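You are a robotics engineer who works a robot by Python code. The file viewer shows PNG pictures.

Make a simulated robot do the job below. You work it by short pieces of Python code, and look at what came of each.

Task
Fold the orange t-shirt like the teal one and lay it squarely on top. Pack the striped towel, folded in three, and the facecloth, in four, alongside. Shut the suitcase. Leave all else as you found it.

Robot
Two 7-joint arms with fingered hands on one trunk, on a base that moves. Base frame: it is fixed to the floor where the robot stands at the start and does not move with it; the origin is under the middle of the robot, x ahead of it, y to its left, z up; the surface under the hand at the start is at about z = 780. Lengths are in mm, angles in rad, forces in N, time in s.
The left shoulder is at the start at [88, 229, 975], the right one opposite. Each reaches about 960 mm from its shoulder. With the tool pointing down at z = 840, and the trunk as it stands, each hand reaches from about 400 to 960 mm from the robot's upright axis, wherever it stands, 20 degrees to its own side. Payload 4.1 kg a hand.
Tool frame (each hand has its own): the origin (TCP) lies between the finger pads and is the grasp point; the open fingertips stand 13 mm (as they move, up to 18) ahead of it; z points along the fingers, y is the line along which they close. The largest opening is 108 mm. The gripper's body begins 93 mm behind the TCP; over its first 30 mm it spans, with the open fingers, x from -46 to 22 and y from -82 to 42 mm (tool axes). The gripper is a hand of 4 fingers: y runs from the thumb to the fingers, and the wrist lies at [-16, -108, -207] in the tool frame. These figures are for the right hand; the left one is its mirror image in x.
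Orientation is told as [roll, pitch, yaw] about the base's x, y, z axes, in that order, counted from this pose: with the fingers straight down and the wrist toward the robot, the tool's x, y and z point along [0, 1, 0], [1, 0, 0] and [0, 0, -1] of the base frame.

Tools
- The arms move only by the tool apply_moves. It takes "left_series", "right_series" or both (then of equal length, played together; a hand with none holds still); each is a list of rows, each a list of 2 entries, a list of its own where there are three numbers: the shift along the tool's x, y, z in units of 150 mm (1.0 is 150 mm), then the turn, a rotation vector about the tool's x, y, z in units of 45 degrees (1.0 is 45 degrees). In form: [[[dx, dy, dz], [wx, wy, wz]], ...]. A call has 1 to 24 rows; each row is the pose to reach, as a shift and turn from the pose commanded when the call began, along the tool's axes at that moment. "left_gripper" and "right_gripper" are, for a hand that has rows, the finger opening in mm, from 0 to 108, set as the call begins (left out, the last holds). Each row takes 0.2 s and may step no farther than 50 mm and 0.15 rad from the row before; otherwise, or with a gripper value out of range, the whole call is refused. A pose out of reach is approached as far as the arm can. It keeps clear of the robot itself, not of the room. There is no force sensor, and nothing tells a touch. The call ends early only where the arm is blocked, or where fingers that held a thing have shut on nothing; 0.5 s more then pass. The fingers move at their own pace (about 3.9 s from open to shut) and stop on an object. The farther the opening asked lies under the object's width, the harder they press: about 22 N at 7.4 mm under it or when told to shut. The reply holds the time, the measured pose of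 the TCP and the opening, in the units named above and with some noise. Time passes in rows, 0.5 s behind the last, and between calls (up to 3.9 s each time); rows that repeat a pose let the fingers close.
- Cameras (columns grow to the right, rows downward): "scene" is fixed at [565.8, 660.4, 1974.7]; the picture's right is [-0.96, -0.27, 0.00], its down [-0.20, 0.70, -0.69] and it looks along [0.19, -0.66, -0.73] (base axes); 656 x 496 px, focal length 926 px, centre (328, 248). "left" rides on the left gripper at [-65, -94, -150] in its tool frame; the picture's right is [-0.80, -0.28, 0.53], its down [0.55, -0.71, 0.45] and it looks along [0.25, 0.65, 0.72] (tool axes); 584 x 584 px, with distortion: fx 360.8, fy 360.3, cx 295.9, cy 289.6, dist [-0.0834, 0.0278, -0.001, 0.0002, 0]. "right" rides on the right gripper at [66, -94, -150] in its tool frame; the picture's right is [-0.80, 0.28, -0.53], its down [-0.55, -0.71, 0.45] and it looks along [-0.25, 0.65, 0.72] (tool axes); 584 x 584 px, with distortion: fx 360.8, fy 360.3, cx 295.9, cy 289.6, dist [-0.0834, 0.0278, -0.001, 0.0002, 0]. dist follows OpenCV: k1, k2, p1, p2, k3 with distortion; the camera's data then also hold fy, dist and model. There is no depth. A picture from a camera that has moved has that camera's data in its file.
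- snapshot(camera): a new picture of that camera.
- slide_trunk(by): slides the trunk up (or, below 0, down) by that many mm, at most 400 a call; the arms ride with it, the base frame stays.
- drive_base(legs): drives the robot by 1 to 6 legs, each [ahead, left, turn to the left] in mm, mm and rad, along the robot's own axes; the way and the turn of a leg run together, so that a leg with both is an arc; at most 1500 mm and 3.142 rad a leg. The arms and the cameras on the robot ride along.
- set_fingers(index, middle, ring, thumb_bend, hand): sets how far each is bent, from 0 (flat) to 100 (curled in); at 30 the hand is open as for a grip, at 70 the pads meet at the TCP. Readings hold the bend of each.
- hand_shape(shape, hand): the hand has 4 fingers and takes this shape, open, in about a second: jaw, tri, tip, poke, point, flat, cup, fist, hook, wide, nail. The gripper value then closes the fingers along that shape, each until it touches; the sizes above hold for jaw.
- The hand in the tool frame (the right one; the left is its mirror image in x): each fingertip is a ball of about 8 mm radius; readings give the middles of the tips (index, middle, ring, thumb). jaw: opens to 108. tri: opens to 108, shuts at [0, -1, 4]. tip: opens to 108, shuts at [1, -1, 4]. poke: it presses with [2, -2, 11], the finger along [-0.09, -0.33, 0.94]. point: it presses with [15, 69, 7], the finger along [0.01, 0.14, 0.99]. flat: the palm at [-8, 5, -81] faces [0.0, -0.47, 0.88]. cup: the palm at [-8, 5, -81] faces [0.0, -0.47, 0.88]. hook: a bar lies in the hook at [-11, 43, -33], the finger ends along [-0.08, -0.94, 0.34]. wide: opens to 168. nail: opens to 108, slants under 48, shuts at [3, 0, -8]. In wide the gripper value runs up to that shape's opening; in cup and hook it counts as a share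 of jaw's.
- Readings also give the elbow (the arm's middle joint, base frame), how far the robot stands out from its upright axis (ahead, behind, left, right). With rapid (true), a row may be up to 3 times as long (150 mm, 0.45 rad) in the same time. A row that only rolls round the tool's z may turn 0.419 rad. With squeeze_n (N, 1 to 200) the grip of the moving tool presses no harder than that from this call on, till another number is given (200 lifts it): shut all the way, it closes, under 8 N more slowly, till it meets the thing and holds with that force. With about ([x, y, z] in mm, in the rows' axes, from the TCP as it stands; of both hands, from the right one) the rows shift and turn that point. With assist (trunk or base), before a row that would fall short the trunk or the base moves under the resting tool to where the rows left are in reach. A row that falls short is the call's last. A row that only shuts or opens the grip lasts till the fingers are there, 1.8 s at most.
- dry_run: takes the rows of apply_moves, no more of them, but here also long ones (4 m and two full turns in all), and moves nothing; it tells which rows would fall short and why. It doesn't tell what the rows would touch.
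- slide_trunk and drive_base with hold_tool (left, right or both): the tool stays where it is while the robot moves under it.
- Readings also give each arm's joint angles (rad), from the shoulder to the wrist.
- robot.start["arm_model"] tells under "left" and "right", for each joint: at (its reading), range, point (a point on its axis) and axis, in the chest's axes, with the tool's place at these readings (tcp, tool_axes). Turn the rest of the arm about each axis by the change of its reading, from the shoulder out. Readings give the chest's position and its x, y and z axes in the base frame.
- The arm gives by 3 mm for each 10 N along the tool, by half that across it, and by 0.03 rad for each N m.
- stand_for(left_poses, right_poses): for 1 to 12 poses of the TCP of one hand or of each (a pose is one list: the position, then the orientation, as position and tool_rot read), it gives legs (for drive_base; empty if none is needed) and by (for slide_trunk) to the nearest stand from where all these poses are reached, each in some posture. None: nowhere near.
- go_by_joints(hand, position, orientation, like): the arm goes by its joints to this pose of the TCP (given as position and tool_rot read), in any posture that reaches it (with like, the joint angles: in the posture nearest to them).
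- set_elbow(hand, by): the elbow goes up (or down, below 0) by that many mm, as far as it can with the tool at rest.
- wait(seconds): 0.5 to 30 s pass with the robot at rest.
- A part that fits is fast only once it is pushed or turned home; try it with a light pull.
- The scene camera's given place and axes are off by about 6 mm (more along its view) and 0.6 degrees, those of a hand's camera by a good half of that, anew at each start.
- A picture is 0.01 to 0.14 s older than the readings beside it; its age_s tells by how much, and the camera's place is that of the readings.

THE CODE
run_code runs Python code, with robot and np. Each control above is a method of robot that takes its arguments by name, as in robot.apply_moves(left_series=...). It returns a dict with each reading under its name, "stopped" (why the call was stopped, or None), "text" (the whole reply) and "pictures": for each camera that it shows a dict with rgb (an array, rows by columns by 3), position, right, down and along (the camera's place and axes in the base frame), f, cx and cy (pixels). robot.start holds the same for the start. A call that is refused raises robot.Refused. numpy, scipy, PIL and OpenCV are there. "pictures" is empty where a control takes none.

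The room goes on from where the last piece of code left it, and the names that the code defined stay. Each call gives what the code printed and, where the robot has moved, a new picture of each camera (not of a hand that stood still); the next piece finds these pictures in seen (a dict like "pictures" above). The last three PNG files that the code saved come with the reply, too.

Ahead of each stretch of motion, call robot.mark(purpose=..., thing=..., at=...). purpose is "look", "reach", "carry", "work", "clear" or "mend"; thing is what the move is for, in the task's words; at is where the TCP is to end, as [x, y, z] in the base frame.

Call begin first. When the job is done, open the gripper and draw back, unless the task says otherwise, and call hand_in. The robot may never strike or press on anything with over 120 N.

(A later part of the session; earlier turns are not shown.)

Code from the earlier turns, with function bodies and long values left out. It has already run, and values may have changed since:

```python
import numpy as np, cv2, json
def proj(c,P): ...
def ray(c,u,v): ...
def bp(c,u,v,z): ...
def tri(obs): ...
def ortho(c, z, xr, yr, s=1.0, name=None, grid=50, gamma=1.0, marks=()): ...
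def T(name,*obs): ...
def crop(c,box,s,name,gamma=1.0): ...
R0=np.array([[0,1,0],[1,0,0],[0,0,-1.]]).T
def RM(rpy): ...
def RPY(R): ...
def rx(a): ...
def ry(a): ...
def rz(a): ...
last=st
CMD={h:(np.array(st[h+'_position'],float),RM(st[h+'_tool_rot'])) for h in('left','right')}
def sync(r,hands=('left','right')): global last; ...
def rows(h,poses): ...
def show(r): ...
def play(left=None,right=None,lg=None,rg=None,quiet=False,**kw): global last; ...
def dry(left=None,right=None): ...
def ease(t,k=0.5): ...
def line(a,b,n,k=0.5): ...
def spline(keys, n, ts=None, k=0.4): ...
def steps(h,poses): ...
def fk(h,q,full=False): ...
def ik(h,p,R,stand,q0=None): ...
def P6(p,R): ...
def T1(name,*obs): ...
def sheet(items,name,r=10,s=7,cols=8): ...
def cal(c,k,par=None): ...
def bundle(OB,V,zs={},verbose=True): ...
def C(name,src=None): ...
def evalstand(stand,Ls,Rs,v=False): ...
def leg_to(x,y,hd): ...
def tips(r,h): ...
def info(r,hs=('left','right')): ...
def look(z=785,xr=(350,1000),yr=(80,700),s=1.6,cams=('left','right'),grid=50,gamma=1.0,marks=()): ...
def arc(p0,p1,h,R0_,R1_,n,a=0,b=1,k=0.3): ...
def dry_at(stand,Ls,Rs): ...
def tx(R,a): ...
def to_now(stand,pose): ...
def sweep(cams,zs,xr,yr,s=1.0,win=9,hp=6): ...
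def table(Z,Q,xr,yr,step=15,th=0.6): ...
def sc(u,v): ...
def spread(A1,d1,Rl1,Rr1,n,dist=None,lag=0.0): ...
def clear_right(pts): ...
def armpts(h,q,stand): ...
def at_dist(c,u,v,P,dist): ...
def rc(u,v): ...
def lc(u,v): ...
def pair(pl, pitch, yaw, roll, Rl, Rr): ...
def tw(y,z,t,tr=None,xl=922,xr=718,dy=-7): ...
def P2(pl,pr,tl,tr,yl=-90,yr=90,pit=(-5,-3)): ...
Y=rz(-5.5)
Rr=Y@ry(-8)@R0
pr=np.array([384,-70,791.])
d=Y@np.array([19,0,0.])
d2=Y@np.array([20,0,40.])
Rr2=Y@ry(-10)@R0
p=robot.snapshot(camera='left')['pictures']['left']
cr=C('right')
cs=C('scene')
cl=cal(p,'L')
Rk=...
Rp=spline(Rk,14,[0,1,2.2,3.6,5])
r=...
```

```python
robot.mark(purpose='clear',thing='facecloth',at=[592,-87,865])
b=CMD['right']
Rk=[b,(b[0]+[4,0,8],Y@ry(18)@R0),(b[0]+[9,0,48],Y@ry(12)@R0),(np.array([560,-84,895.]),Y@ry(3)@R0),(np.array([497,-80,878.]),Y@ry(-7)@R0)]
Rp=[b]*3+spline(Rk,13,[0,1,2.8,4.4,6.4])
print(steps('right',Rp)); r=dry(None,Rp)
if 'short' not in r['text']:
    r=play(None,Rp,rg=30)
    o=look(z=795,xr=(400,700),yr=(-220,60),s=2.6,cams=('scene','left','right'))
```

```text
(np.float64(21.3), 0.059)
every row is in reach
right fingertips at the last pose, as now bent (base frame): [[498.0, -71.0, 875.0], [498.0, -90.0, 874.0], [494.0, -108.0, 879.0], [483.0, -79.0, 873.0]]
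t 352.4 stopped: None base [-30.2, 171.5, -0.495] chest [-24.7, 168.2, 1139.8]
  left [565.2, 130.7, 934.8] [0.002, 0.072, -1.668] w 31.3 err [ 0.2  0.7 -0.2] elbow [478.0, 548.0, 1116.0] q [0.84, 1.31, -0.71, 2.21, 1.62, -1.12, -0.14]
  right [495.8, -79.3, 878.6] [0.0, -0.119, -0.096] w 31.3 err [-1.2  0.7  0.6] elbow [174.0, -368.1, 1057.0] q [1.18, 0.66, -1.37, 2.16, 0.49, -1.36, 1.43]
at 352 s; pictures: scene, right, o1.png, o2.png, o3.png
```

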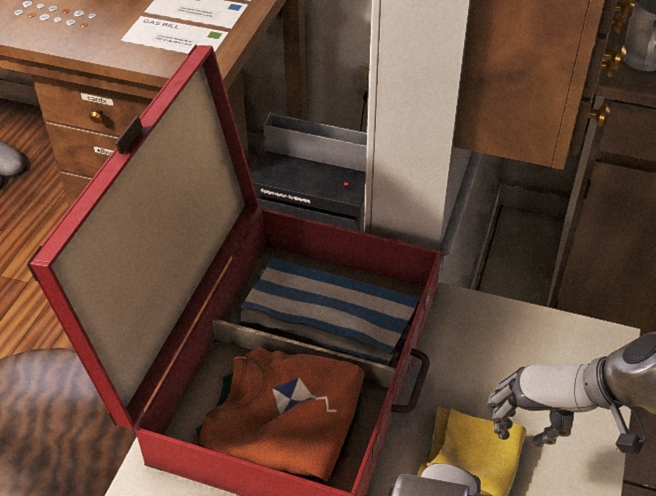

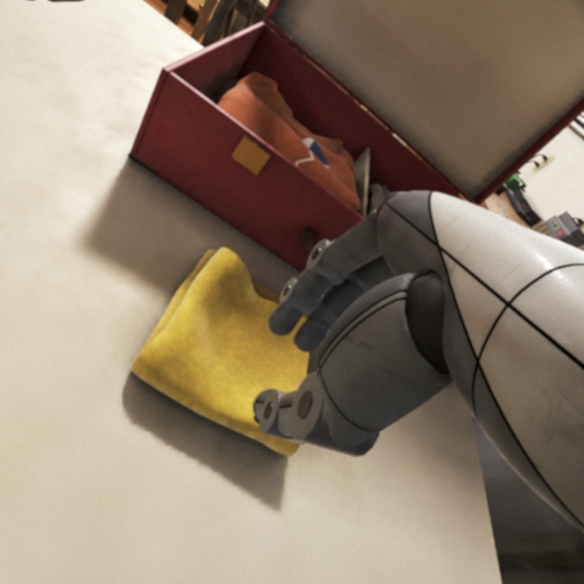

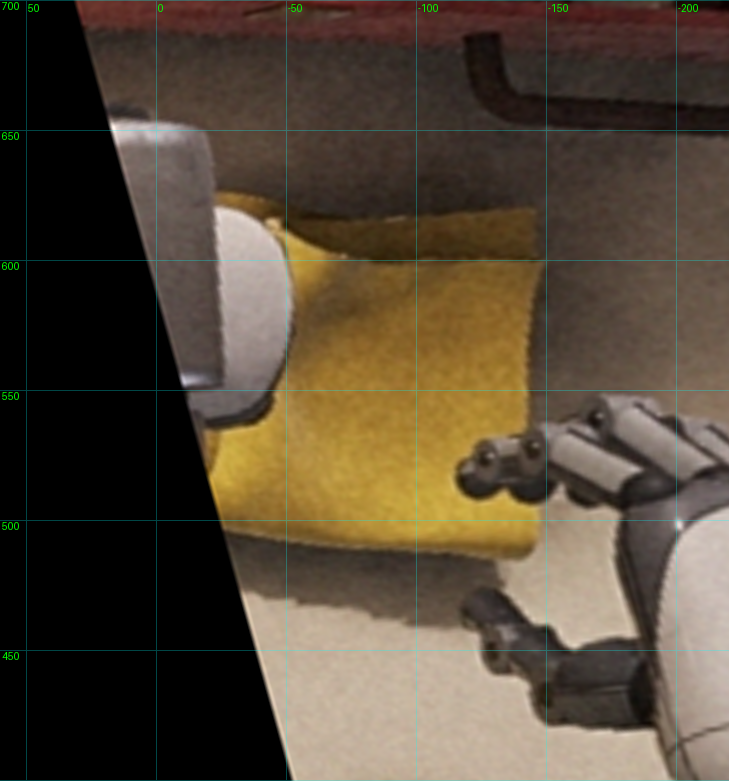

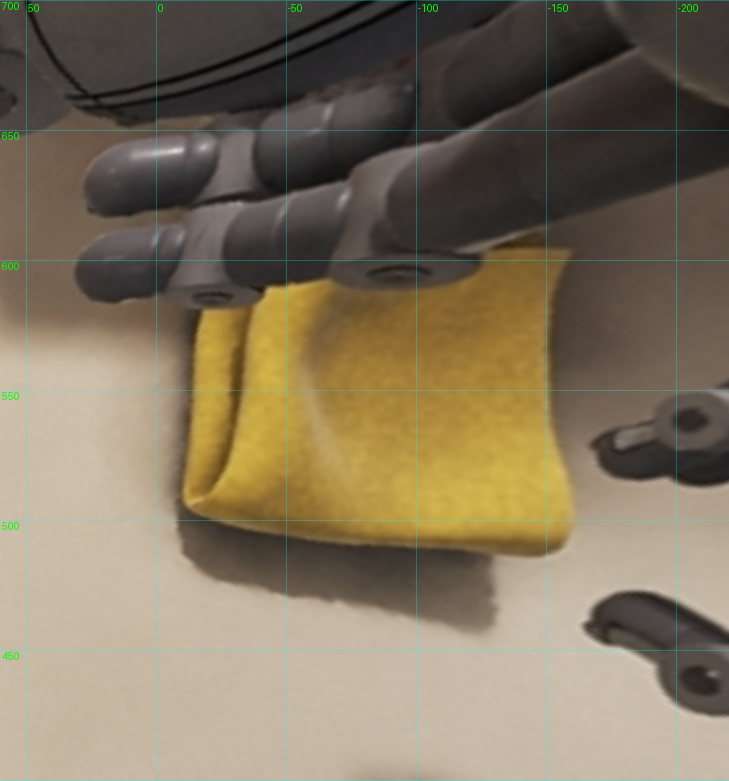

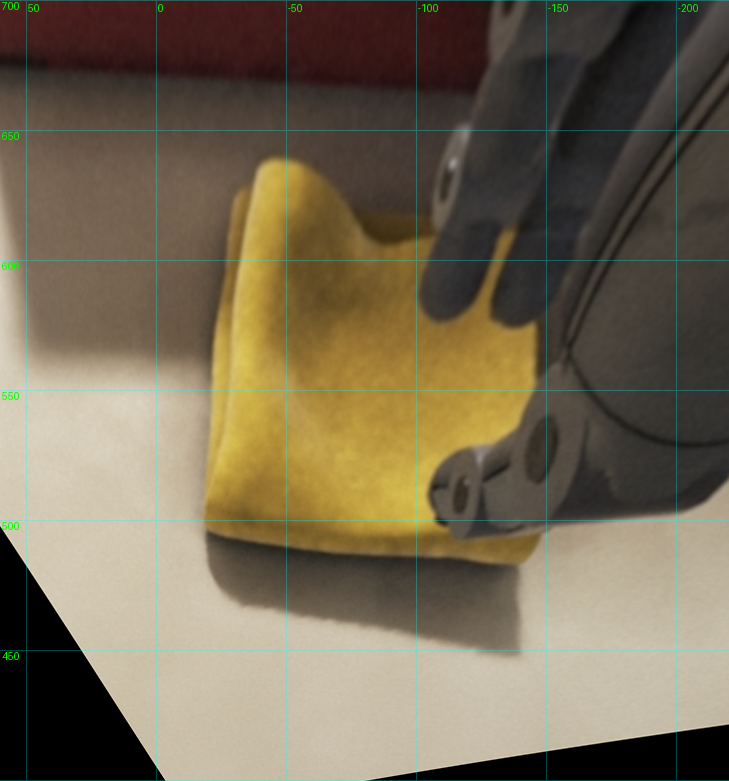

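```python
cs=C('scene');cr=C('right');cl=cal(o['left'],'L')
crop(seen['scene'],(10,30,270,290),3.6,'c1.png',0.8)
crop(seen['scene'],(95,100,175,180),10,'c2.png',0.7)
T1('BL rim',(cs,136,429),(cr,265,22))
print('BL',bp(cs,136,429,880).round(),'FR',bp(cs,441,251,880).round(),'FL',bp(cr,163,68,880).round(),'BR',bp(cs,260,209,880).round())
H=np.array([997,-172,880.]); YS=rz(-3)
def tabp(th,rad=335): return H+YS@np.array([-rad*np.cos(np.radians(th)),0,rad*np.sin(np.radians(th))])
Lk=[(tabp(th),rz(-10)@ry(-ph)@R0) for th,ph in((100,15),(75,25),(50,38),(25,50),(0,60))]
Rk=[(np.array([800,-230,1000.]),ry(-20)@R0),(np.array([860,-285,960.]),ry(-32)@R0),(np.array([860,-288,895.]),ry(-35)@R0),(np.array([828,-288,828.]),ry(-25)@R0)]
for x,y,hd in((180,150,-0.7),(180,110,-0.55),(180,80,-0.5),(180,110,-0.4),(180,60,-0.3),(180,130,-0.5),(150,130,-0.5)):
    for cz in(1140,1240):
        st=(x,y,hd,cz); ev=evalstand(st,Lk,Rk)
        q=np.array(last['right_joint angles']);c=[]
        for p_,R in Rk:
            e,q,pts=ik('right',p_,R,st,q); c.append(clear_right(pts))
        print(st,[(float(a),b,c_) for a,b,c_ in ev],c,pts[3].round())
```

```text
BL rim [1014.   54.  874.] [3. 3.]
BL [1010.   61.  880.] FR [ 668. -386.  880.] FL [682.  70. 880.] BR [ 984. -401.  880.]
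(180, 150, -0.7, 1140) [(72.0, 0.05, 1.01), (0.0, 0.79, 1.3)] [119, 101, 126, 128] [ 308. -361.  991.]
(180, 150, -0.7, 1240) [(0.0, 0.05, 1.16), (0.0, 0.66, 1.07)] [124, 116, 126, 128] [ 310. -318. 1036.]
(180, 110, -0.55, 1140) [(70.1, 0.05, 0.93), (0.0, 0.63, 1.51)] [82, 67, 102, 110] [ 324. -421.  984.]
(180, 110, -0.55, 1240) [(0.0, 0.05, 1.09), (0.0, 0.71, 1.29)] [89, 80, 112, 113] [ 318. -382. 1025.]
(180, 80, -0.5, 1140) [(77.4, 0.05, 0.98), (0.0, 0.57, 1.59)] [61, 48, 87, 97] [ 338. -452.  984.]
(180, 80, -0.5, 1240) [(0.0, 0.05, 1.13), (0.0, 0.65, 1.37)] [69, 62, 93, 96] [ 329. -416. 1025.]
(180, 110, -0.4, 1140) [(47.1, 0.05, 0.45), (0.0, 0.5, 1.65)] [67, 53, 91, 100] [ 334. -444.  986.]
(180, 110, -0.4, 1240) [(0.0, 0.05, 0.8), (0.0, 0.58, 1.44)] [75, 67, 99, 102] [ 325. -407. 1023.]
(180, 60, -0.3, 1140) [(0.0, 0.05, 0.57), (0.0, 0.39, 1.78)] [31, 19, 64, 77] [ 365. -496.  995.]
(180, 60, -0.3, 1240) [(0.0, 0.05, 0.85), (0.0, 0.47, 1.56)] [38, 31, 61, 69] [ 355. -466. 1037.]
(180, 130, -0.5, 1140) [(52.0, 0.05, 0.68), (0.0, 0.6, 1.54)] [87, 70, 104, 111] [ 322. -415.  987.]
(180, 130, -0.5, 1240) [(0.0, 0.05, 0.91), (0.0, 0.68, 1.32)] [94, 84, 115, 115] [ 317. -376. 1027.]
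(150, 130, -0.5, 1140) [(41.3, 0.05, 0.37), (0.0, 0.71, 1.42)] [98, 80, 111, 117] [ 317. -399.  989.]
(150, 130, -0.5, 1240) [(0.0, 0.05, 0.66), (0.0, 0.79, 1.19)] [104, 94, 123, 123] [ 314. -359. 1030.]
at 352 s; pictures: c1.png, c2.png
```

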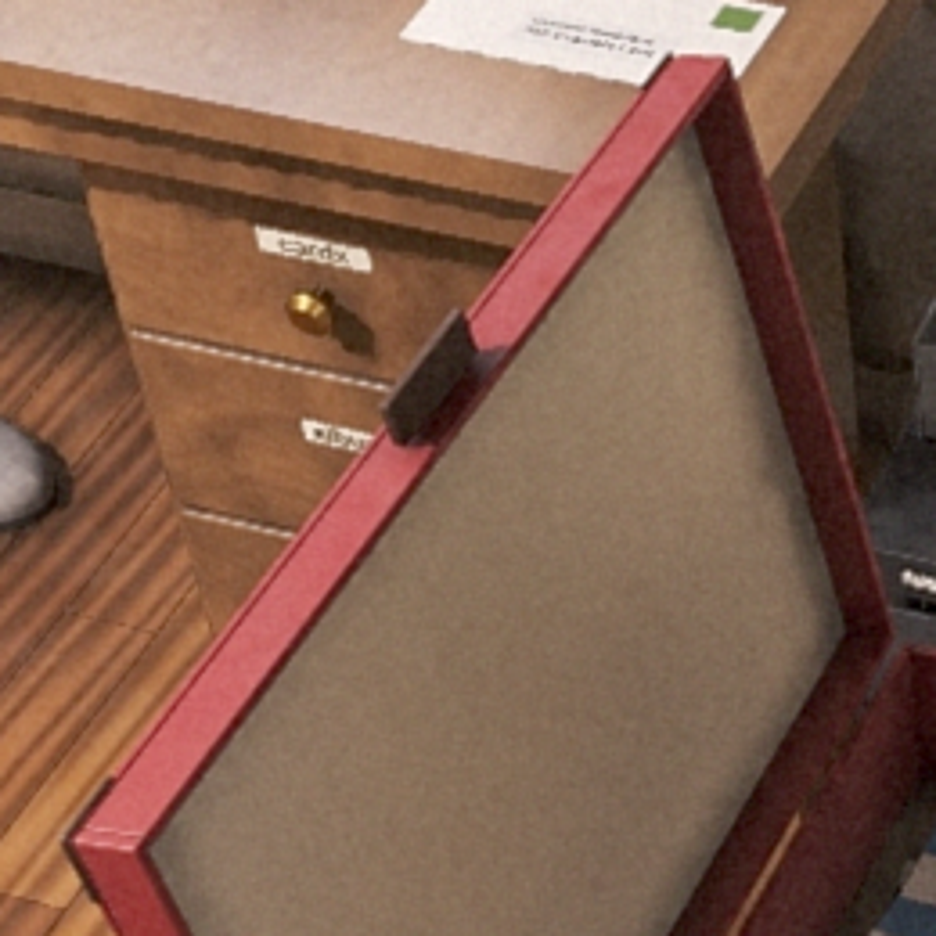

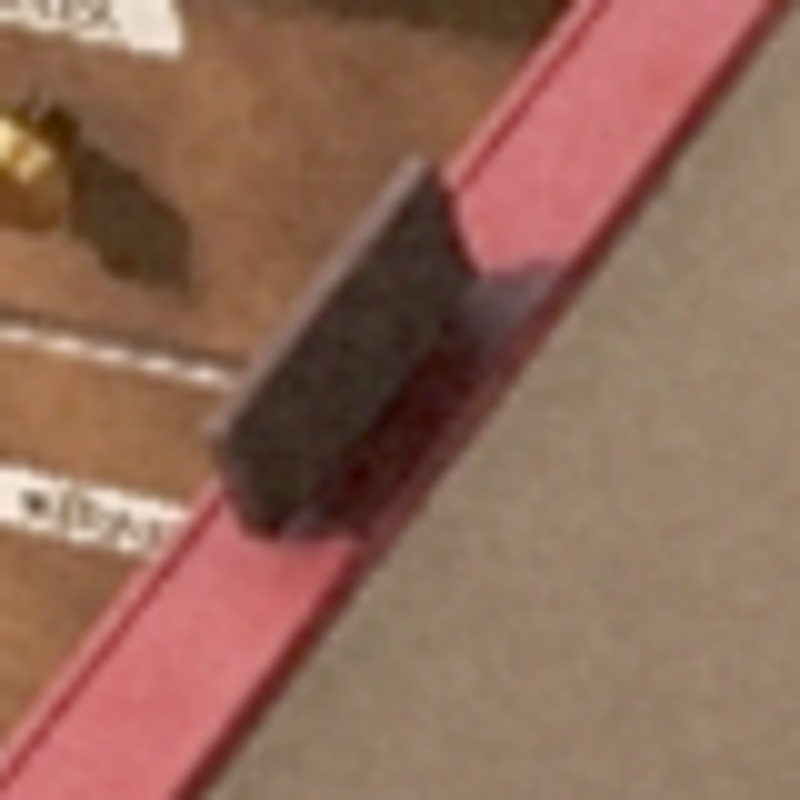

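```python
robot.mark(purpose='reach',thing='facecloth',at=[503,-78,792])
Rr=Y@ry(-11)@R0; pr=np.array([503,-78,792.])
Rp=spline([CMD['right'],(pr+[0,0,32],Rr),(pr,Rr)],8)
d=Y@np.array([20,0,1.]); Rr2=Y@ry(-14)@R0
r=dry(None,Rp+[(pr+d,Rr2)])
if 'short' not in r['text']:
    r=play(None,Rp,rg=44); info(r,['right'])
    r=play(None,line(CMD['right'],(pr+d,Rr2),9,0.2)+[(pr+d,Rr2)]*2,rg=0,squeeze_n=22); info(r,['right'])
    robot.mark(purpose='carry',thing='facecloth',at=[828,-285,828])
    r=play(None,line(CMD['right'],(np.array([540,-81,868.]),Y@ry(-22)@R0),6))
    p=robot.snapshot(camera='left')['pictures']['left']; crop(p,(180,60,440,320),3.5,'c1.png',0.9)
```

```text
every row is in reach
right fingertips at the last pose, as now bent (base frame): [[545.0, -73.0, 795.0], [544.0, -92.0, 795.0], [543.0, -110.0, 800.0], [500.0, -78.0, 785.0]]
t 354.4 stopped: None base [-30.2, 171.4, -0.495] chest [-27.0, 168.5, 1139.4]
  left [563.7, 130.6, 935.8] [0.003, 0.072, -1.668] w 31.3 err [-1.3  0.6  0.8] elbow [479.0, 547.0, 1116.0] q [0.85, 1.31, -0.71, 2.21, 1.62, -1.13, -0.14]
  right [501.7, -77.4, 798.8] [0.002, -0.196, -0.094] w 45.2 err [-1.3  0.6  6.8] elbow [156.0, -356.0, 996.0] q [1.04, 0.61, -1.47, 2.03, 0.21, -1.24, 1.47]
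right tips [[532.9, -71.2, 800.5], [530.8, -90.6, 800.7], [528.0, -107.3, 804.7], [473.4, -77.8, 790.8]] bend [54.0, 54.0, 54.0, 53.0]
t 357.1 stopped: None base [-30.2, 171.5, -0.495] chest [-26.2, 168.6, 1139.1]
  left [564.5, 130.7, 935.3] [0.003, 0.072, -1.668] w 31.3 err [-0.5  0.7  0.3] elbow [479.0, 547.0, 1116.0] q [0.85, 1.31, -0.71, 2.21, 1.62, -1.13, -0.14]
  right [522.7, -79.2, 799.5] [0.003, -0.251, -0.092] w 5.2 err [-0.2  0.7  6.5] elbow [158.0, -351.0, 989.0] q [1.02, 0.59, -1.46, 1.97, 0.14, -1.2, 1.47]
right tips [[532.0, -72.2, 797.8], [531.0, -89.0, 797.9], [524.6, -107.8, 799.7], [511.6, -78.3, 793.3]] bend [70.0, 70.0, 71.0, 66.0]
t 358.8 stopped: None base [-30.2, 171.5, -0.495] chest [-24.9, 168.1, 1139.6]
  left [565.1, 130.6, 935.2] [0.003, 0.072, -1.668] w 31.3 err [0.1 0.6 0.2] elbow [479.0, 548.0, 1116.0] q [0.85, 1.31, -0.71, 2.21, 1.62, -1.13, -0.14]
  right [539.4, -80.3, 868.3] [-0.002, -0.386, -0.098] w 2.3 err [-0.6  0.7  0.3] elbow [166.0, -358.0, 1015.0] q [1.09, 0.61, -1.42, 2.04, 0.09, -1.24, 1.5]
at 359 s; pictures: scene, right, c1.png
```

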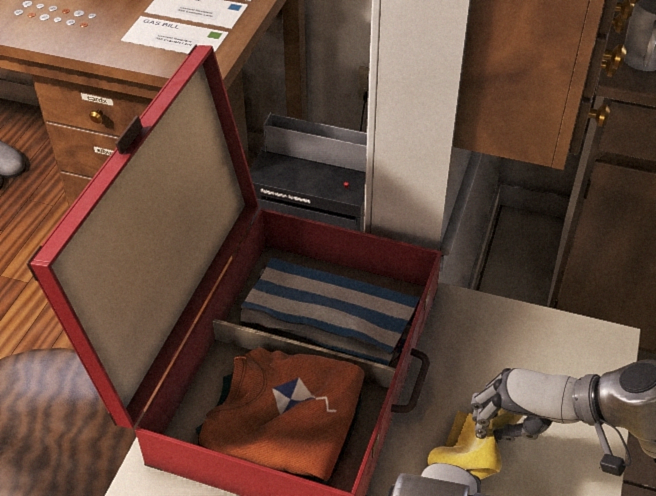

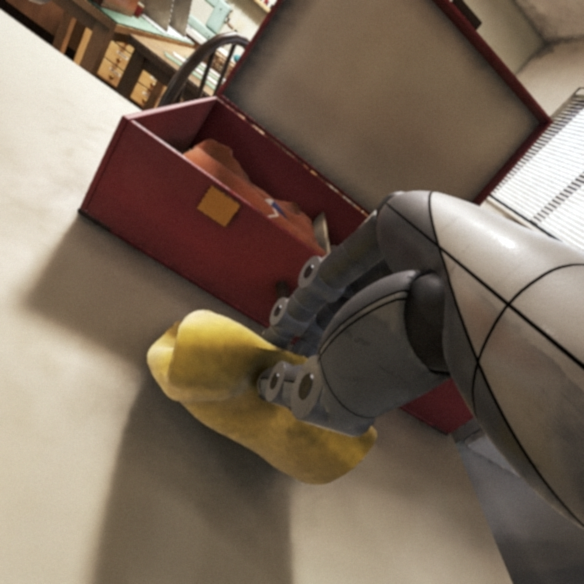

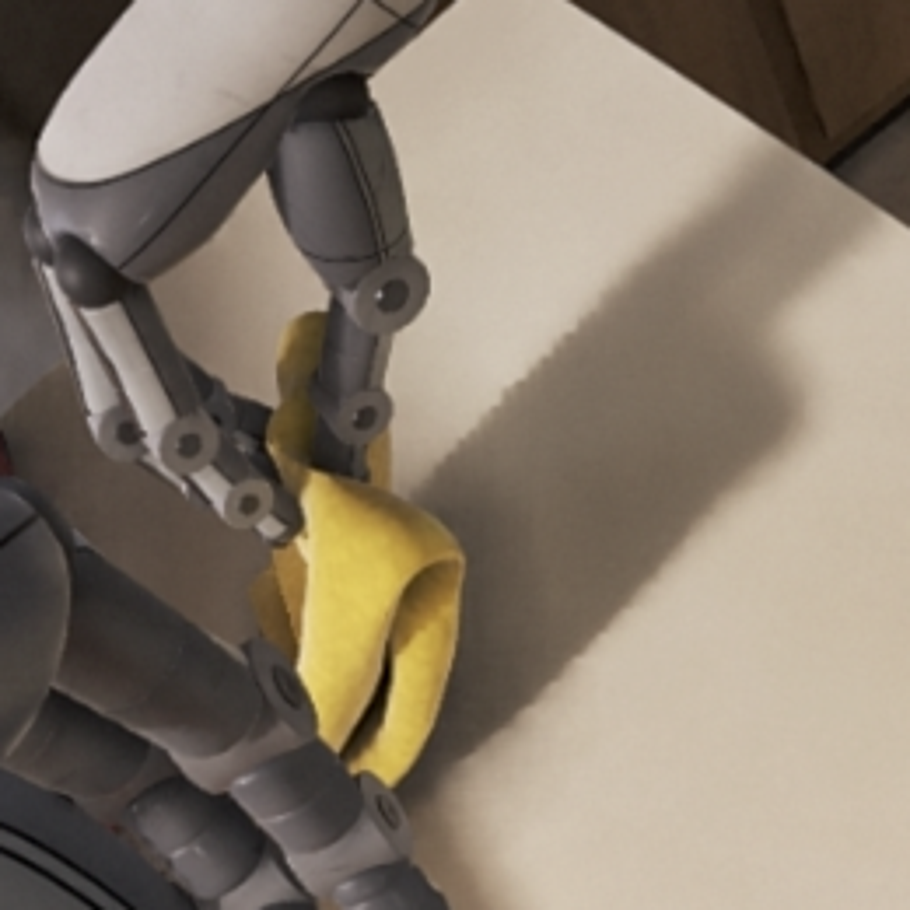

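```python
R_tab1=C('right')
crop(seen['right'],(430,0,570,140),6,'c1.png',0.6)
S3=(180,120,-0.55,1280)
print(evalstand(S3,Lk,Rk,True))
robot.mark(purpose='carry',thing='facecloth',at=[735,-163,1008])
r=robot.slide_trunk(by=140); sync(r); show(r)
```

```text
left [1055. -175. 1210.] 0.0 [ 1.43  0.59 -1.04  1.08  0.61 -1.33  1.16] [ 743.  155. 1288.]
left [ 910. -167. 1204.] 0.0 [ 1.25  0.64 -1.01  1.73  0.31 -1.72  1.43] [ 748.  200. 1230.]
left [ 782. -161. 1137.] 0.0 [ 0.94  0.4  -1.03  1.96 -0.32 -1.96  1.36] [ 688.  175. 1091.]
left [ 694. -156. 1022.] 0.0 [ 0.73  0.3  -1.33  1.84 -0.77 -1.96  1.53] [ 625.  190. 1010.]
left [ 662. -154.  880.] 0.0 [ 0.6   0.21 -1.55  1.41 -0.96 -1.9   1.9 ] [571. 196. 967.]
right [ 800. -230. 1000.] 0.0 [ 1.16  0.67 -1.42  1.74  0.29 -0.77  1.31] [ 343. -429. 1191.]
right [ 860. -285.  960.] 0.0 [ 0.94  0.53 -1.21  1.35 -0.06 -0.44  1.29] [ 334. -391. 1104.]
right [ 860. -288.  895.] 0.0 [ 0.76  0.38 -1.01  1.15 -0.3  -0.27  1.24] [ 320. -340. 1035.]
right [ 828. -288.  828.] 0.0 [ 0.8   0.43 -1.2   1.15 -0.11 -0.33  1.23] [ 318. -355. 1047.]
[(np.float64(0.0), 0.05, 1.08), (np.float64(0.0), 0.78, 1.15)]
t 361.0 stopped: None base [-30.2, 171.5, -0.495] chest [-23.9, 167.9, 1278.6]
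  left [565.5, 130.2, 1073.9] [0.002, 0.072, -1.668] w 31.3 err [0. 0. 0.] elbow [479.0, 548.0, 1259.0] q [0.86, 1.32, -0.73, 2.21, 1.63, -1.11, -0.14]
  right [540.4, -81.0, 1007.4] [0.0, -0.384, -0.098] w 2.3 err [0. 0. 0.] elbow [166.0, -358.0, 1153.0] q [1.08, 0.62, -1.42, 2.04, 0.09, -1.24, 1.5]
at 361 s; pictures: scene, right, left, c1.png
```

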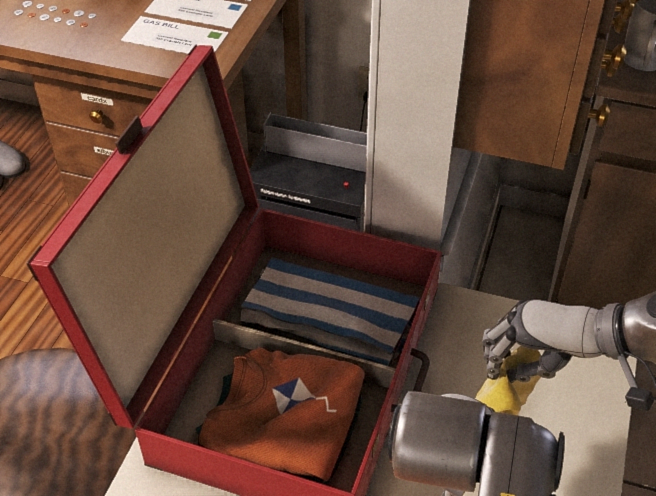

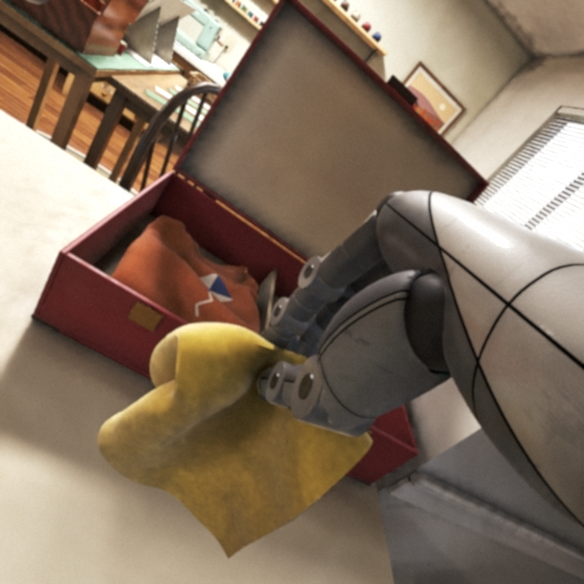

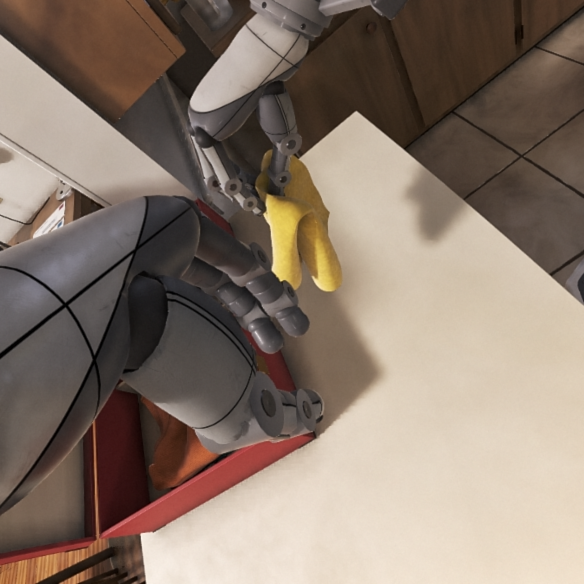

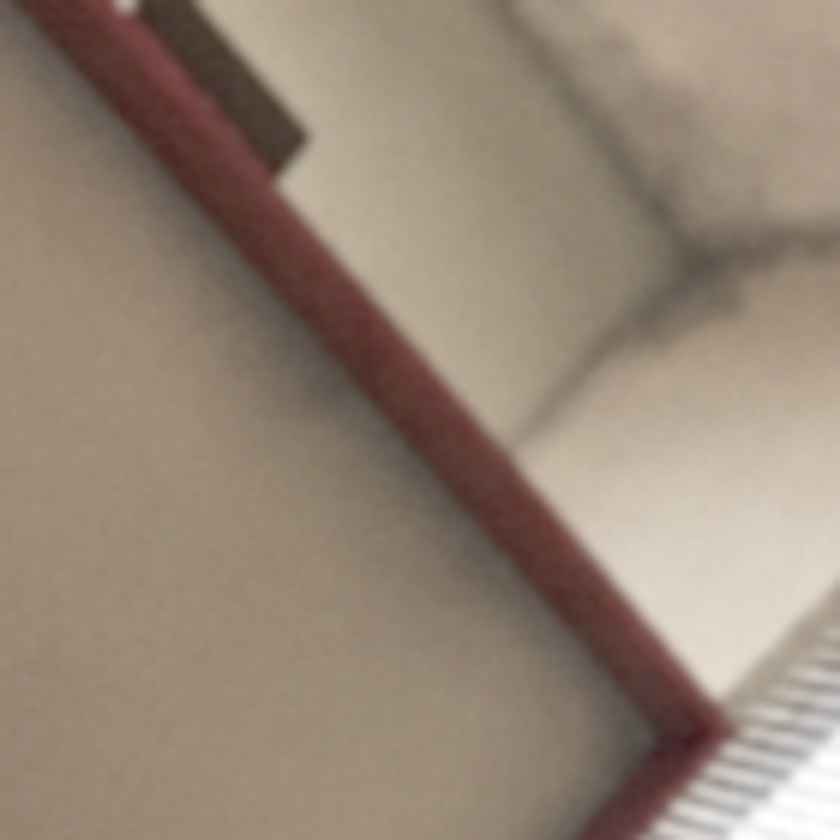

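```python
cs=C('scene');cr=C('right');cl=C('left')
T1('lower half loop corner',(cr,103,452),(cl,331,290))
T1('upper half loop corner',(cr,158,385),(cl,295,288))
for z in(880,895,910): print('open corner',bp(cr,229,557,z).round(),proj(cl,bp(cr,229,557,z)).round(),proj(cs,bp(cr,229,557,z)).round())
crop(seen['left'],(220,120,380,310),5,'c1.png',0.8)
crop(seen['right'],(360,50,460,150),8,'c2.png',0.6)
tabR=T1('tab right top',(R_tab1,481.6,22.7),(cs,138.3,116.5),(cr,418,99))
tabL=T1('tab left top',(cs,118,143.5),(cr,393,74))
lidR=T1('lid right corner',(R_tab1,552,121.7),(cs,212,46.5),(cr,487,183))
lidL=T1('lid left corner',(cs,49.5,265),(cr,286,-4))
hL=T1('hinge L',(cs,136,428),(cr,174,170),(cl,99,537))
```

```text
lower half loop corner [554. -41. 855.] [6.3 6.3]
upper half loop corner [587. -49. 898.] [2. 2.]
open corner [ 497. -130.  880.] [330. 211.] [526. 401.]
open corner [ 491. -122.  895.] [331. 205.] [531. 400.]
open corner [ 485. -114.  910.] [333. 199.] [536. 400.]
tab right top [1072. -212. 1208.] [0.8 2.3 1.7]
tab left top [1075. -152. 1208.] [1.7 1.7]
lid right corner [1046. -413. 1189.] [1.9 0.3 1.6]
lid left corner [1075.   48. 1184.] [0.8 0.8]
hinge L [1014.   53.  875.] [3.  2.8 1.6]
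at 361 s; pictures: c1.png, c2.png
```

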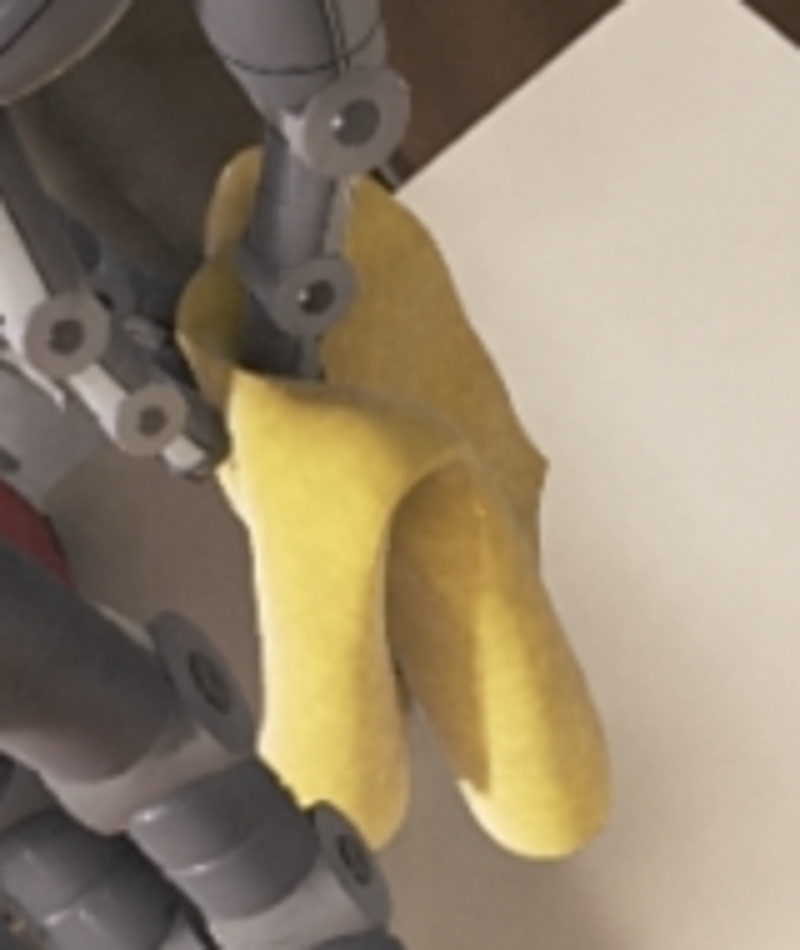

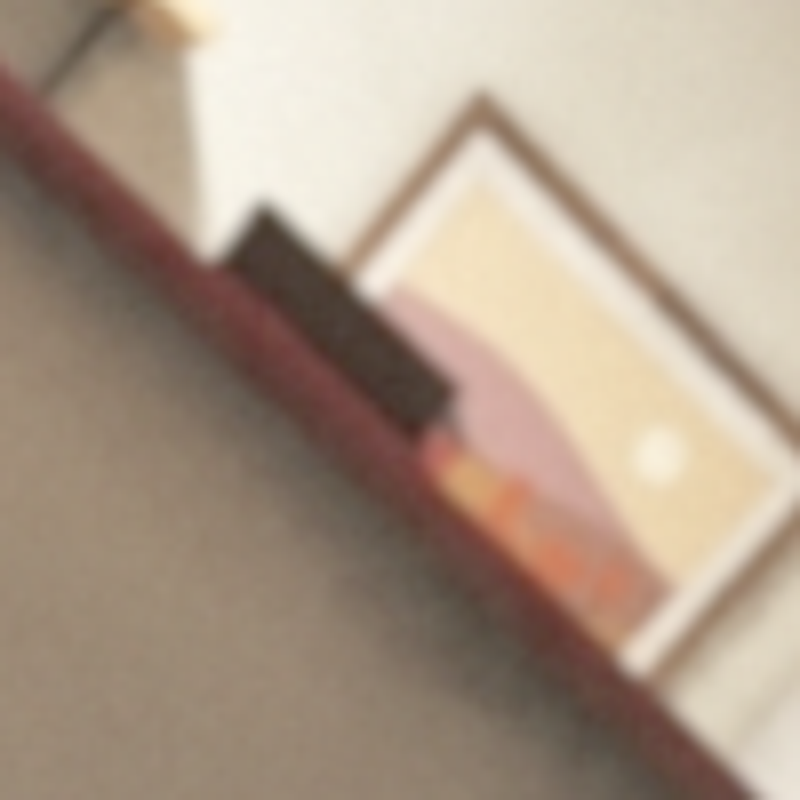

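```python
crop(seen['right'],(80,300,400,570),3,'c1.png',0.8)
crop(seen['scene'],(450,320,570,440),7,'c2.png',0.8)
for uv in[(98,440),(101,425),(110,462),(130,478)]: T1(f'lower {uv}',(cr,*uv),(cl,331,291))
for uv in[(151,365),(155,383),(175,378)]: T1(f'upper {uv}',(cr,*uv),(cl,296,289))
T1('open corner',(cr,229,557),(cl,329,212))
T1('crease corner',(cr,178,336),(cl,266,194))
```

```text
lower (98, 440) [554. -33. 866.] [5.5 5.5]
lower (101, 425) [555. -27. 877.] [2.4 2.4]
lower (110, 462) [557. -50. 841.] [6.1 6.1]
lower (130, 478) [564. -72. 812.] [3.5 3.5]
upper (151, 365) [583. -35. 915.] [0.2 0.2]
upper (155, 383) [586. -46. 899.] [1.8 1.8]
upper (175, 378) [591. -54. 899.] [5.1 5.1]
open corner [ 498. -132.  878.] [0.6 0.6]
crease corner [ 524.  -33. 1024.] [17.6 17.6]
at 361 s; pictures: c1.png, c2.png
```

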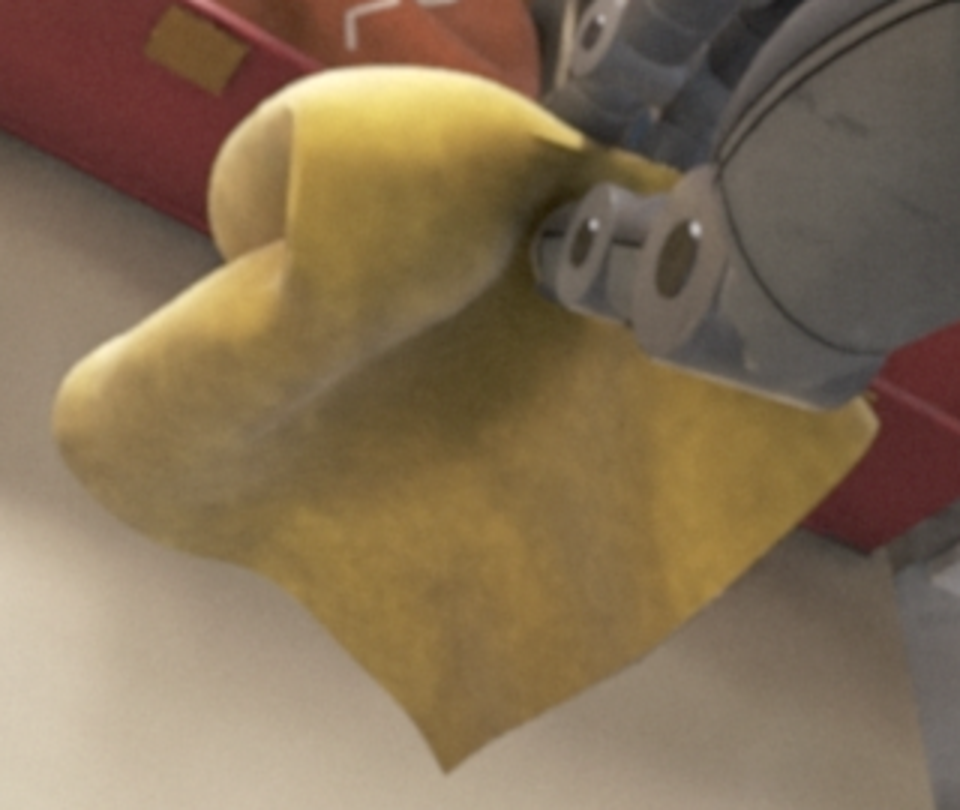

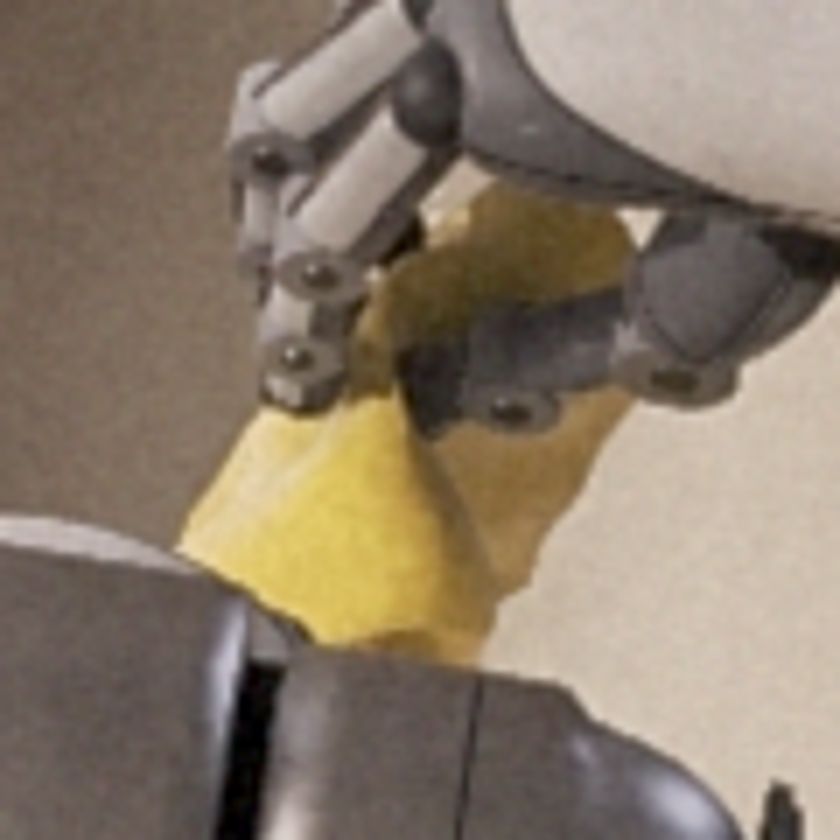

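```python
Rp=line(CMD['right'],(np.array([590,-110,1050.]),rz(2)@ry(-45)@R0),6)
print(steps('right',Rp)); r=dry(None,Rp)
if 'short' not in r['text']:
    r=play(None,Rp)
    print(leg_to(*S3[:3]))
    robot.mark(purpose='carry',thing='facecloth',at=[785,-195,1050])
    r=robot.drive_base(legs=[leg_to(*S3[:3])]); sync(r); show(r)
```

```text
(np.float64(14.9), 0.088)
every row is in reach
right fingertips at the last pose, as now bent (base frame): [[597.0, -100.0, 1054.0], [598.0, -118.0, 1054.0], [593.0, -138.0, 1053.0], [583.0, -110.0, 1041.0]]
t 363.4 stopped: None base [-30.2, 171.5, -0.495] chest [-24.2, 167.8, 1280.5]
  left [565.1, 130.4, 1074.4] [0.002, 0.072, -1.668] w 31.3 err [-0.4  0.2  0.5] elbow [478.0, 548.0, 1261.0] q [0.86, 1.32, -0.73, 2.21, 1.62, -1.11, -0.14]
  right [588.9, -109.9, 1050.6] [-0.002, -0.785, 0.042] w 1.2 err [-1.1  0.1  0.6] elbow [123.0, -369.0, 1118.0] q [0.94, 0.66, -1.31, 1.85, -0.45, -0.82, 1.63]
[207.8810907031191, 60.27893962368311, -0.05500000000000005]
t 366.0 stopped: None base [176.2, 118.6, -0.549] chest [179.8, 117.6, 1280.5]
  left [766.4, 48.2, 1075.4] [0.003, 0.072, -1.723] w 31.3 err [0. 0. 0.] elbow [703.0, 470.0, 1261.0] q [0.86, 1.32, -0.73, 2.21, 1.63, -1.11, -0.14]
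  right [777.2, -193.1, 1051.5] [0.002, -0.785, -0.021] w 0.6 err [0. 0. 0.] elbow [299.0, -426.0, 1118.0] q [0.94, 0.66, -1.31, 1.85, -0.44, -0.83, 1.63]
at 366 s; pictures: scene, right, left
```

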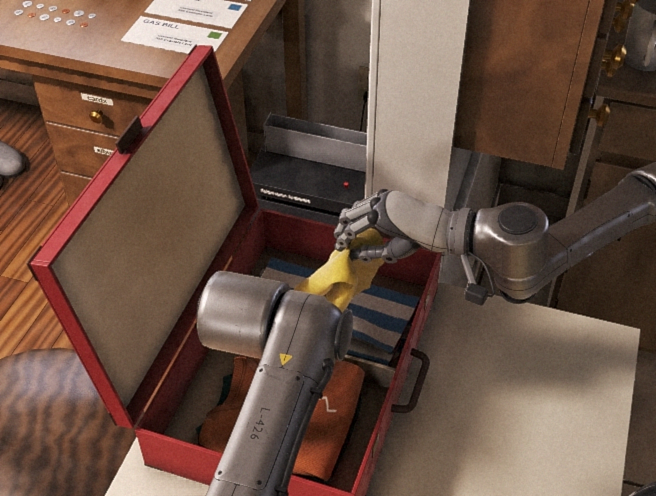

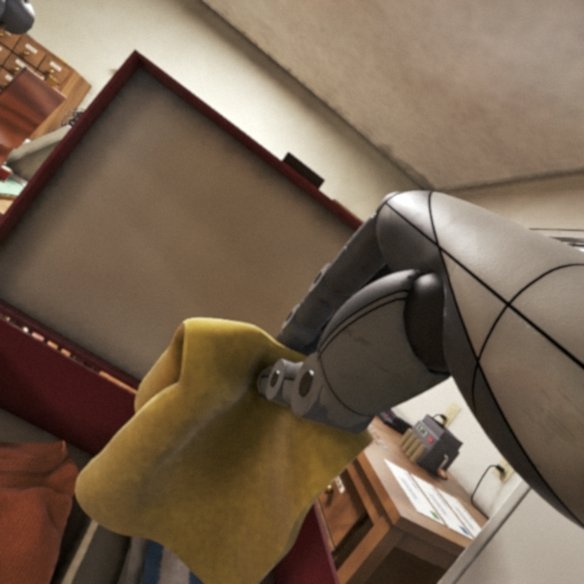

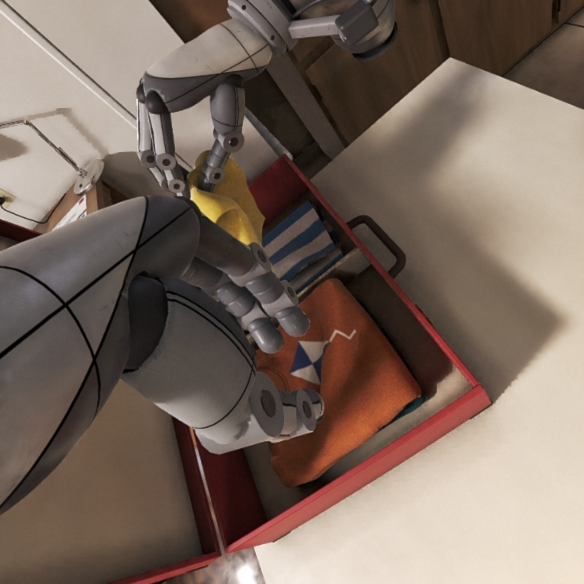

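```python
cs=C('scene');cr=C('right');cl=C('left')
crop(seen['scene'],(270,190,420,330),6,'c1.png',0.8)
crop(seen['left'],(150,130,320,300),5,'c2.png',0.8)
T1('open corner',(cl,265,220),(cs,370,285))
print('FL',bp(cl,491,398,878).round(),'BL',bp(cl,226,552,878).round(),'FR',bp(cl,289,152,878).round())
print('scene: FR',bp(cs,441,251,878).round(),'BL',bp(cs,136,429,878).round())
tabR2=T1('tab right top',(cs,138.3,116.5),(cr,324,180))
tabL2=T1('tab left top',(cs,118,143.5),(cr,288,151))
T1('lid left corner',(cs,49.5,265),(cr,135,49))
R_tab2=cr
ortho(cs,805,(640,1020),(-430,-130),2.2,'o1.png',gamma=0.7)
```

```text
open corner [ 759. -269.  897.] [0.2 0.2]
FL [697.  86. 878.] BL [1008.   57.  878.] FR [ 662. -377.  878.]
scene: FR [ 668. -388.  878.] BL [1011.   60.  878.]
tab right top [1072. -209. 1208.] [0.3 0.3]
tab left top [1074. -150. 1208.] [0.6 0.6]
lid left corner [1070.   55. 1191.] [0.2 0.2]
at 366 s; pictures: c1.png, c2.png, o1.png
```

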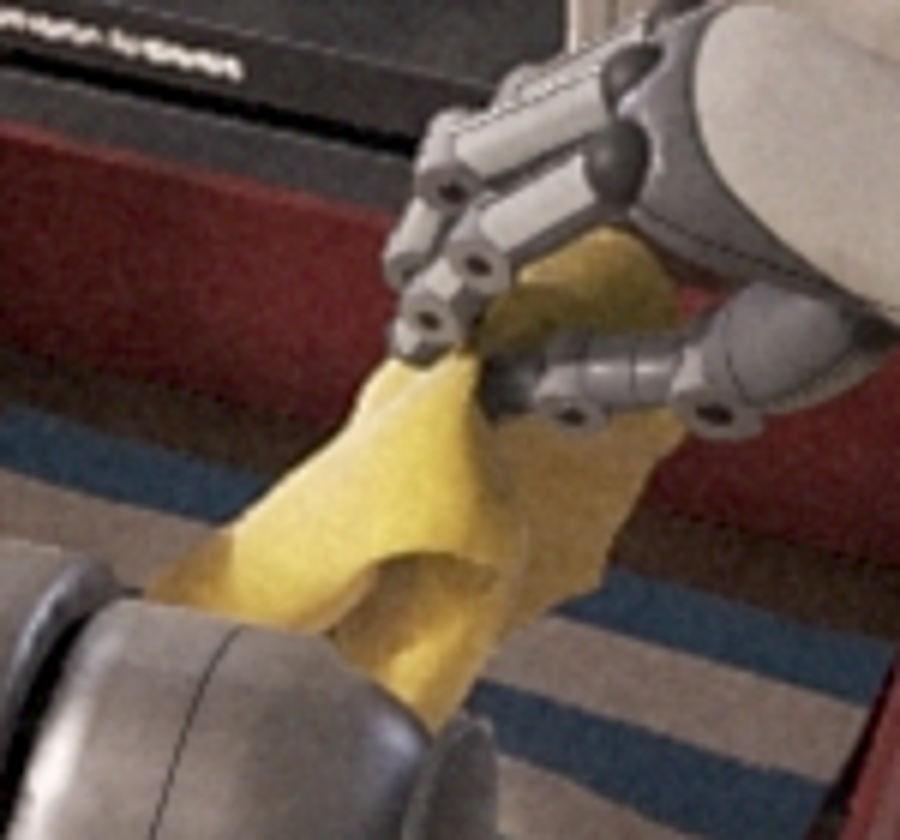

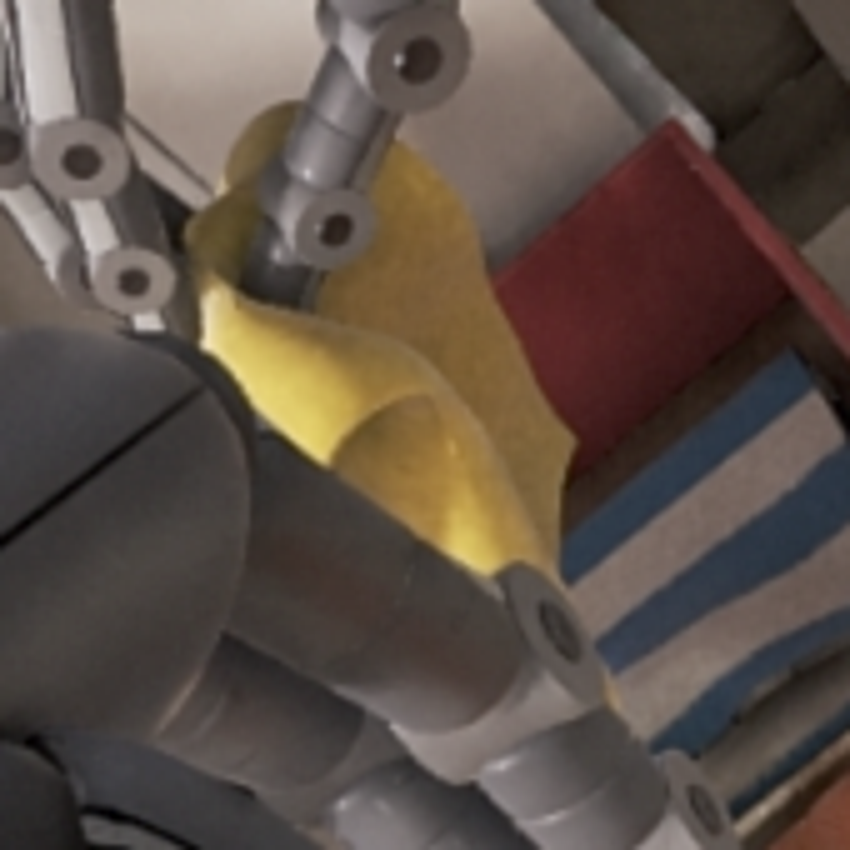

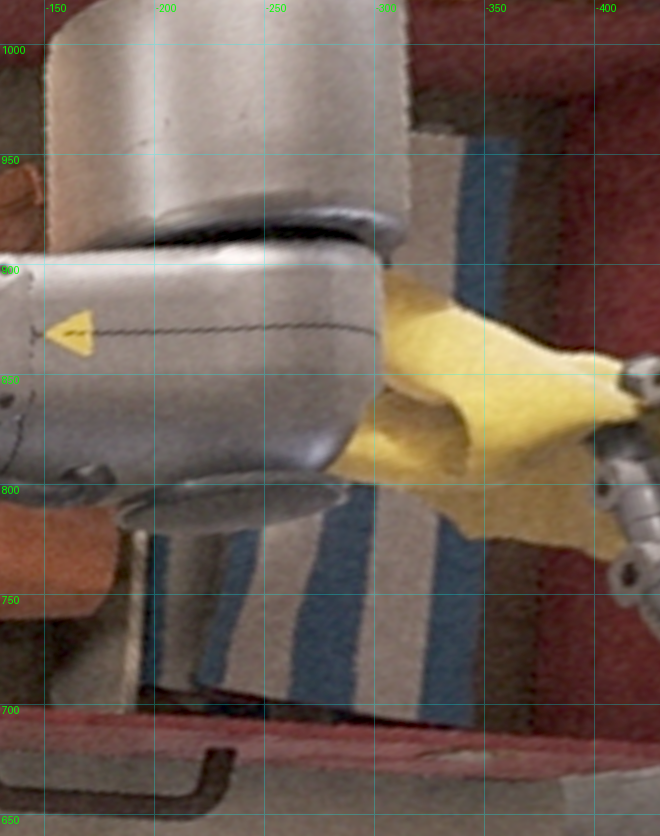

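```python
T1('open corner',(cl,265,220),(cs,370,285),(cr,232,598))
Y3=rz(-3)
Rk=[CMD['right'],(np.array([872,-262,1000.]),Y3@ry(-46)@R0),(np.array([905,-281,955.]),Y3@ry(-46)@R0),(np.array([897,-281,928.]),Y3@ry(-45)@R0),
    (np.array([852,-279,898.]),Y3@ry(-38)@R0),(np.array([818,-277,862.]),Y3@ry(-27)@R0),(np.array([803,-276,830.]),Y3@ry(-17)@R0)]
Rp=spline(Rk,24,[0,3,4.8,5.8,7.6,9.2,10.8])
print(steps('right',Rp)); r=dry(None,Rp)
st=(*last['robot x, y, heading'],1280); q=last['right_joint angles']
for p_,R in Rp[::3]:
    e,q,pts=ik('right',p_,R,st,q); print(p_.round(),pts[3].round(),pts[5].round(),clear_right(pts))
```

```text
open corner [ 755. -241.  925.] [4.5 3.1 2.8]
(np.float64(19.5), 0.059)
every row is in reach
right fingertips at the last pose, as now bent (base frame): [[813.0, -275.0, 828.0], [812.0, -287.0, 828.0], [803.0, -304.0, 830.0], [793.0, -275.0, 824.0]]
[ 788. -202. 1048.] [ 302. -421. 1118.] [ 565. -213. 1117.] 139
[ 827. -231. 1031.] [ 314. -408. 1110.] [ 603. -239. 1099.] 122
[ 866. -258. 1005.] [ 330. -383. 1091.] [ 641. -263. 1072.] 114
[ 901. -279.  968.] [ 348. -332. 1053.] [ 676. -283. 1034.] 129
[ 895. -281.  925.] [ 341. -299. 1023.] [ 672. -286.  997.] 142
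[ 853. -279.  899.] [ 321. -363. 1059.] [ 639. -284.  995.] 120
[ 821. -277.  866.] [ 326. -392. 1098.] [ 627. -283.  997.] 104
[ 807. -276.  842.] [ 341. -398. 1124.] [ 631. -283.  997.] 98
at 370 s; pictures: scene
```

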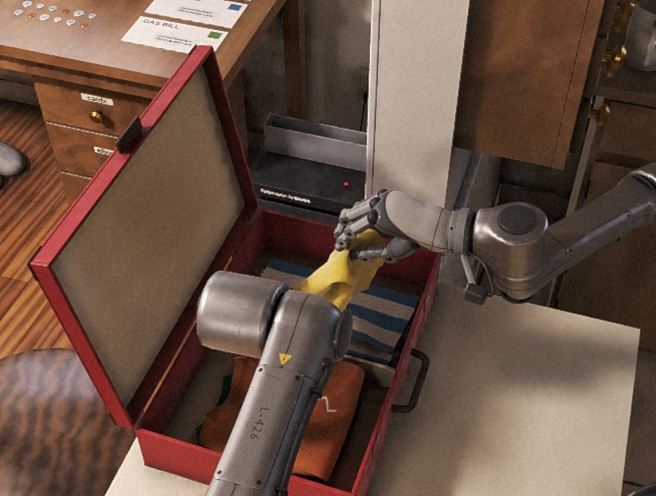

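```python
Rk=[CMD['right'],(np.array([866,-262,1000.]),Y3@ry(-47)@R0),(np.array([897,-281,955.]),Y3@ry(-48)@R0),(np.array([888,-281,924.]),Y3@ry(-48)@R0),
    (np.array([842,-279,899.]),Y3@ry(-40)@R0),(np.array([807,-277,866.]),Y3@ry(-26)@R0),(np.array([793,-276,832.]),Y3@ry(-13)@R0)]
Rp=spline(Rk,24,[0,3,4.8,5.8,7.6,9.4,11.2])
print(steps('right',Rp)); r=dry(None,Rp)
if 'short' not in r['text']:
    robot.mark(purpose='carry',thing='facecloth',at=[793,-276,832])
    r=play(None,Rp)
    p=robot.snapshot(camera='left')['pictures']['left']; crop(p,(160,130,380,330),4,'c1.png',0.7)
    p=robot.snapshot(camera='scene')['pictures']['scene']; crop(p,(230,220,450,390),4,'c2.png',0.7)
```

```text
(np.float64(19.9), 0.071)
every row is in reach
right fingertips at the last pose, as now bent (base frame): [[803.0, -275.0, 829.0], [802.0, -287.0, 829.0], [793.0, -304.0, 831.0], [782.0, -275.0, 827.0]]
t 379.3 stopped: None base [176.2, 118.6, -0.549] chest [180.5, 117.5, 1281.4]
  left [766.9, 48.1, 1075.0] [0.003, 0.072, -1.723] w 31.3 err [ 0.5 -0.1 -0.4] elbow [703.0, 470.0, 1262.0] q [0.86, 1.32, -0.73, 2.21, 1.62, -1.11, -0.14]
  right [793.7, -276.6, 831.7] [0.002, -0.227, -0.056] w 0.0 err [ 0.7 -0.6 -0.3] elbow [354.0, -406.0, 1152.0] q [1.11, 0.57, -1.7, 1.37, 0.12, -0.52, 1.57]
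at 380 s; pictures: scene, right, c1.png, c2.png
```

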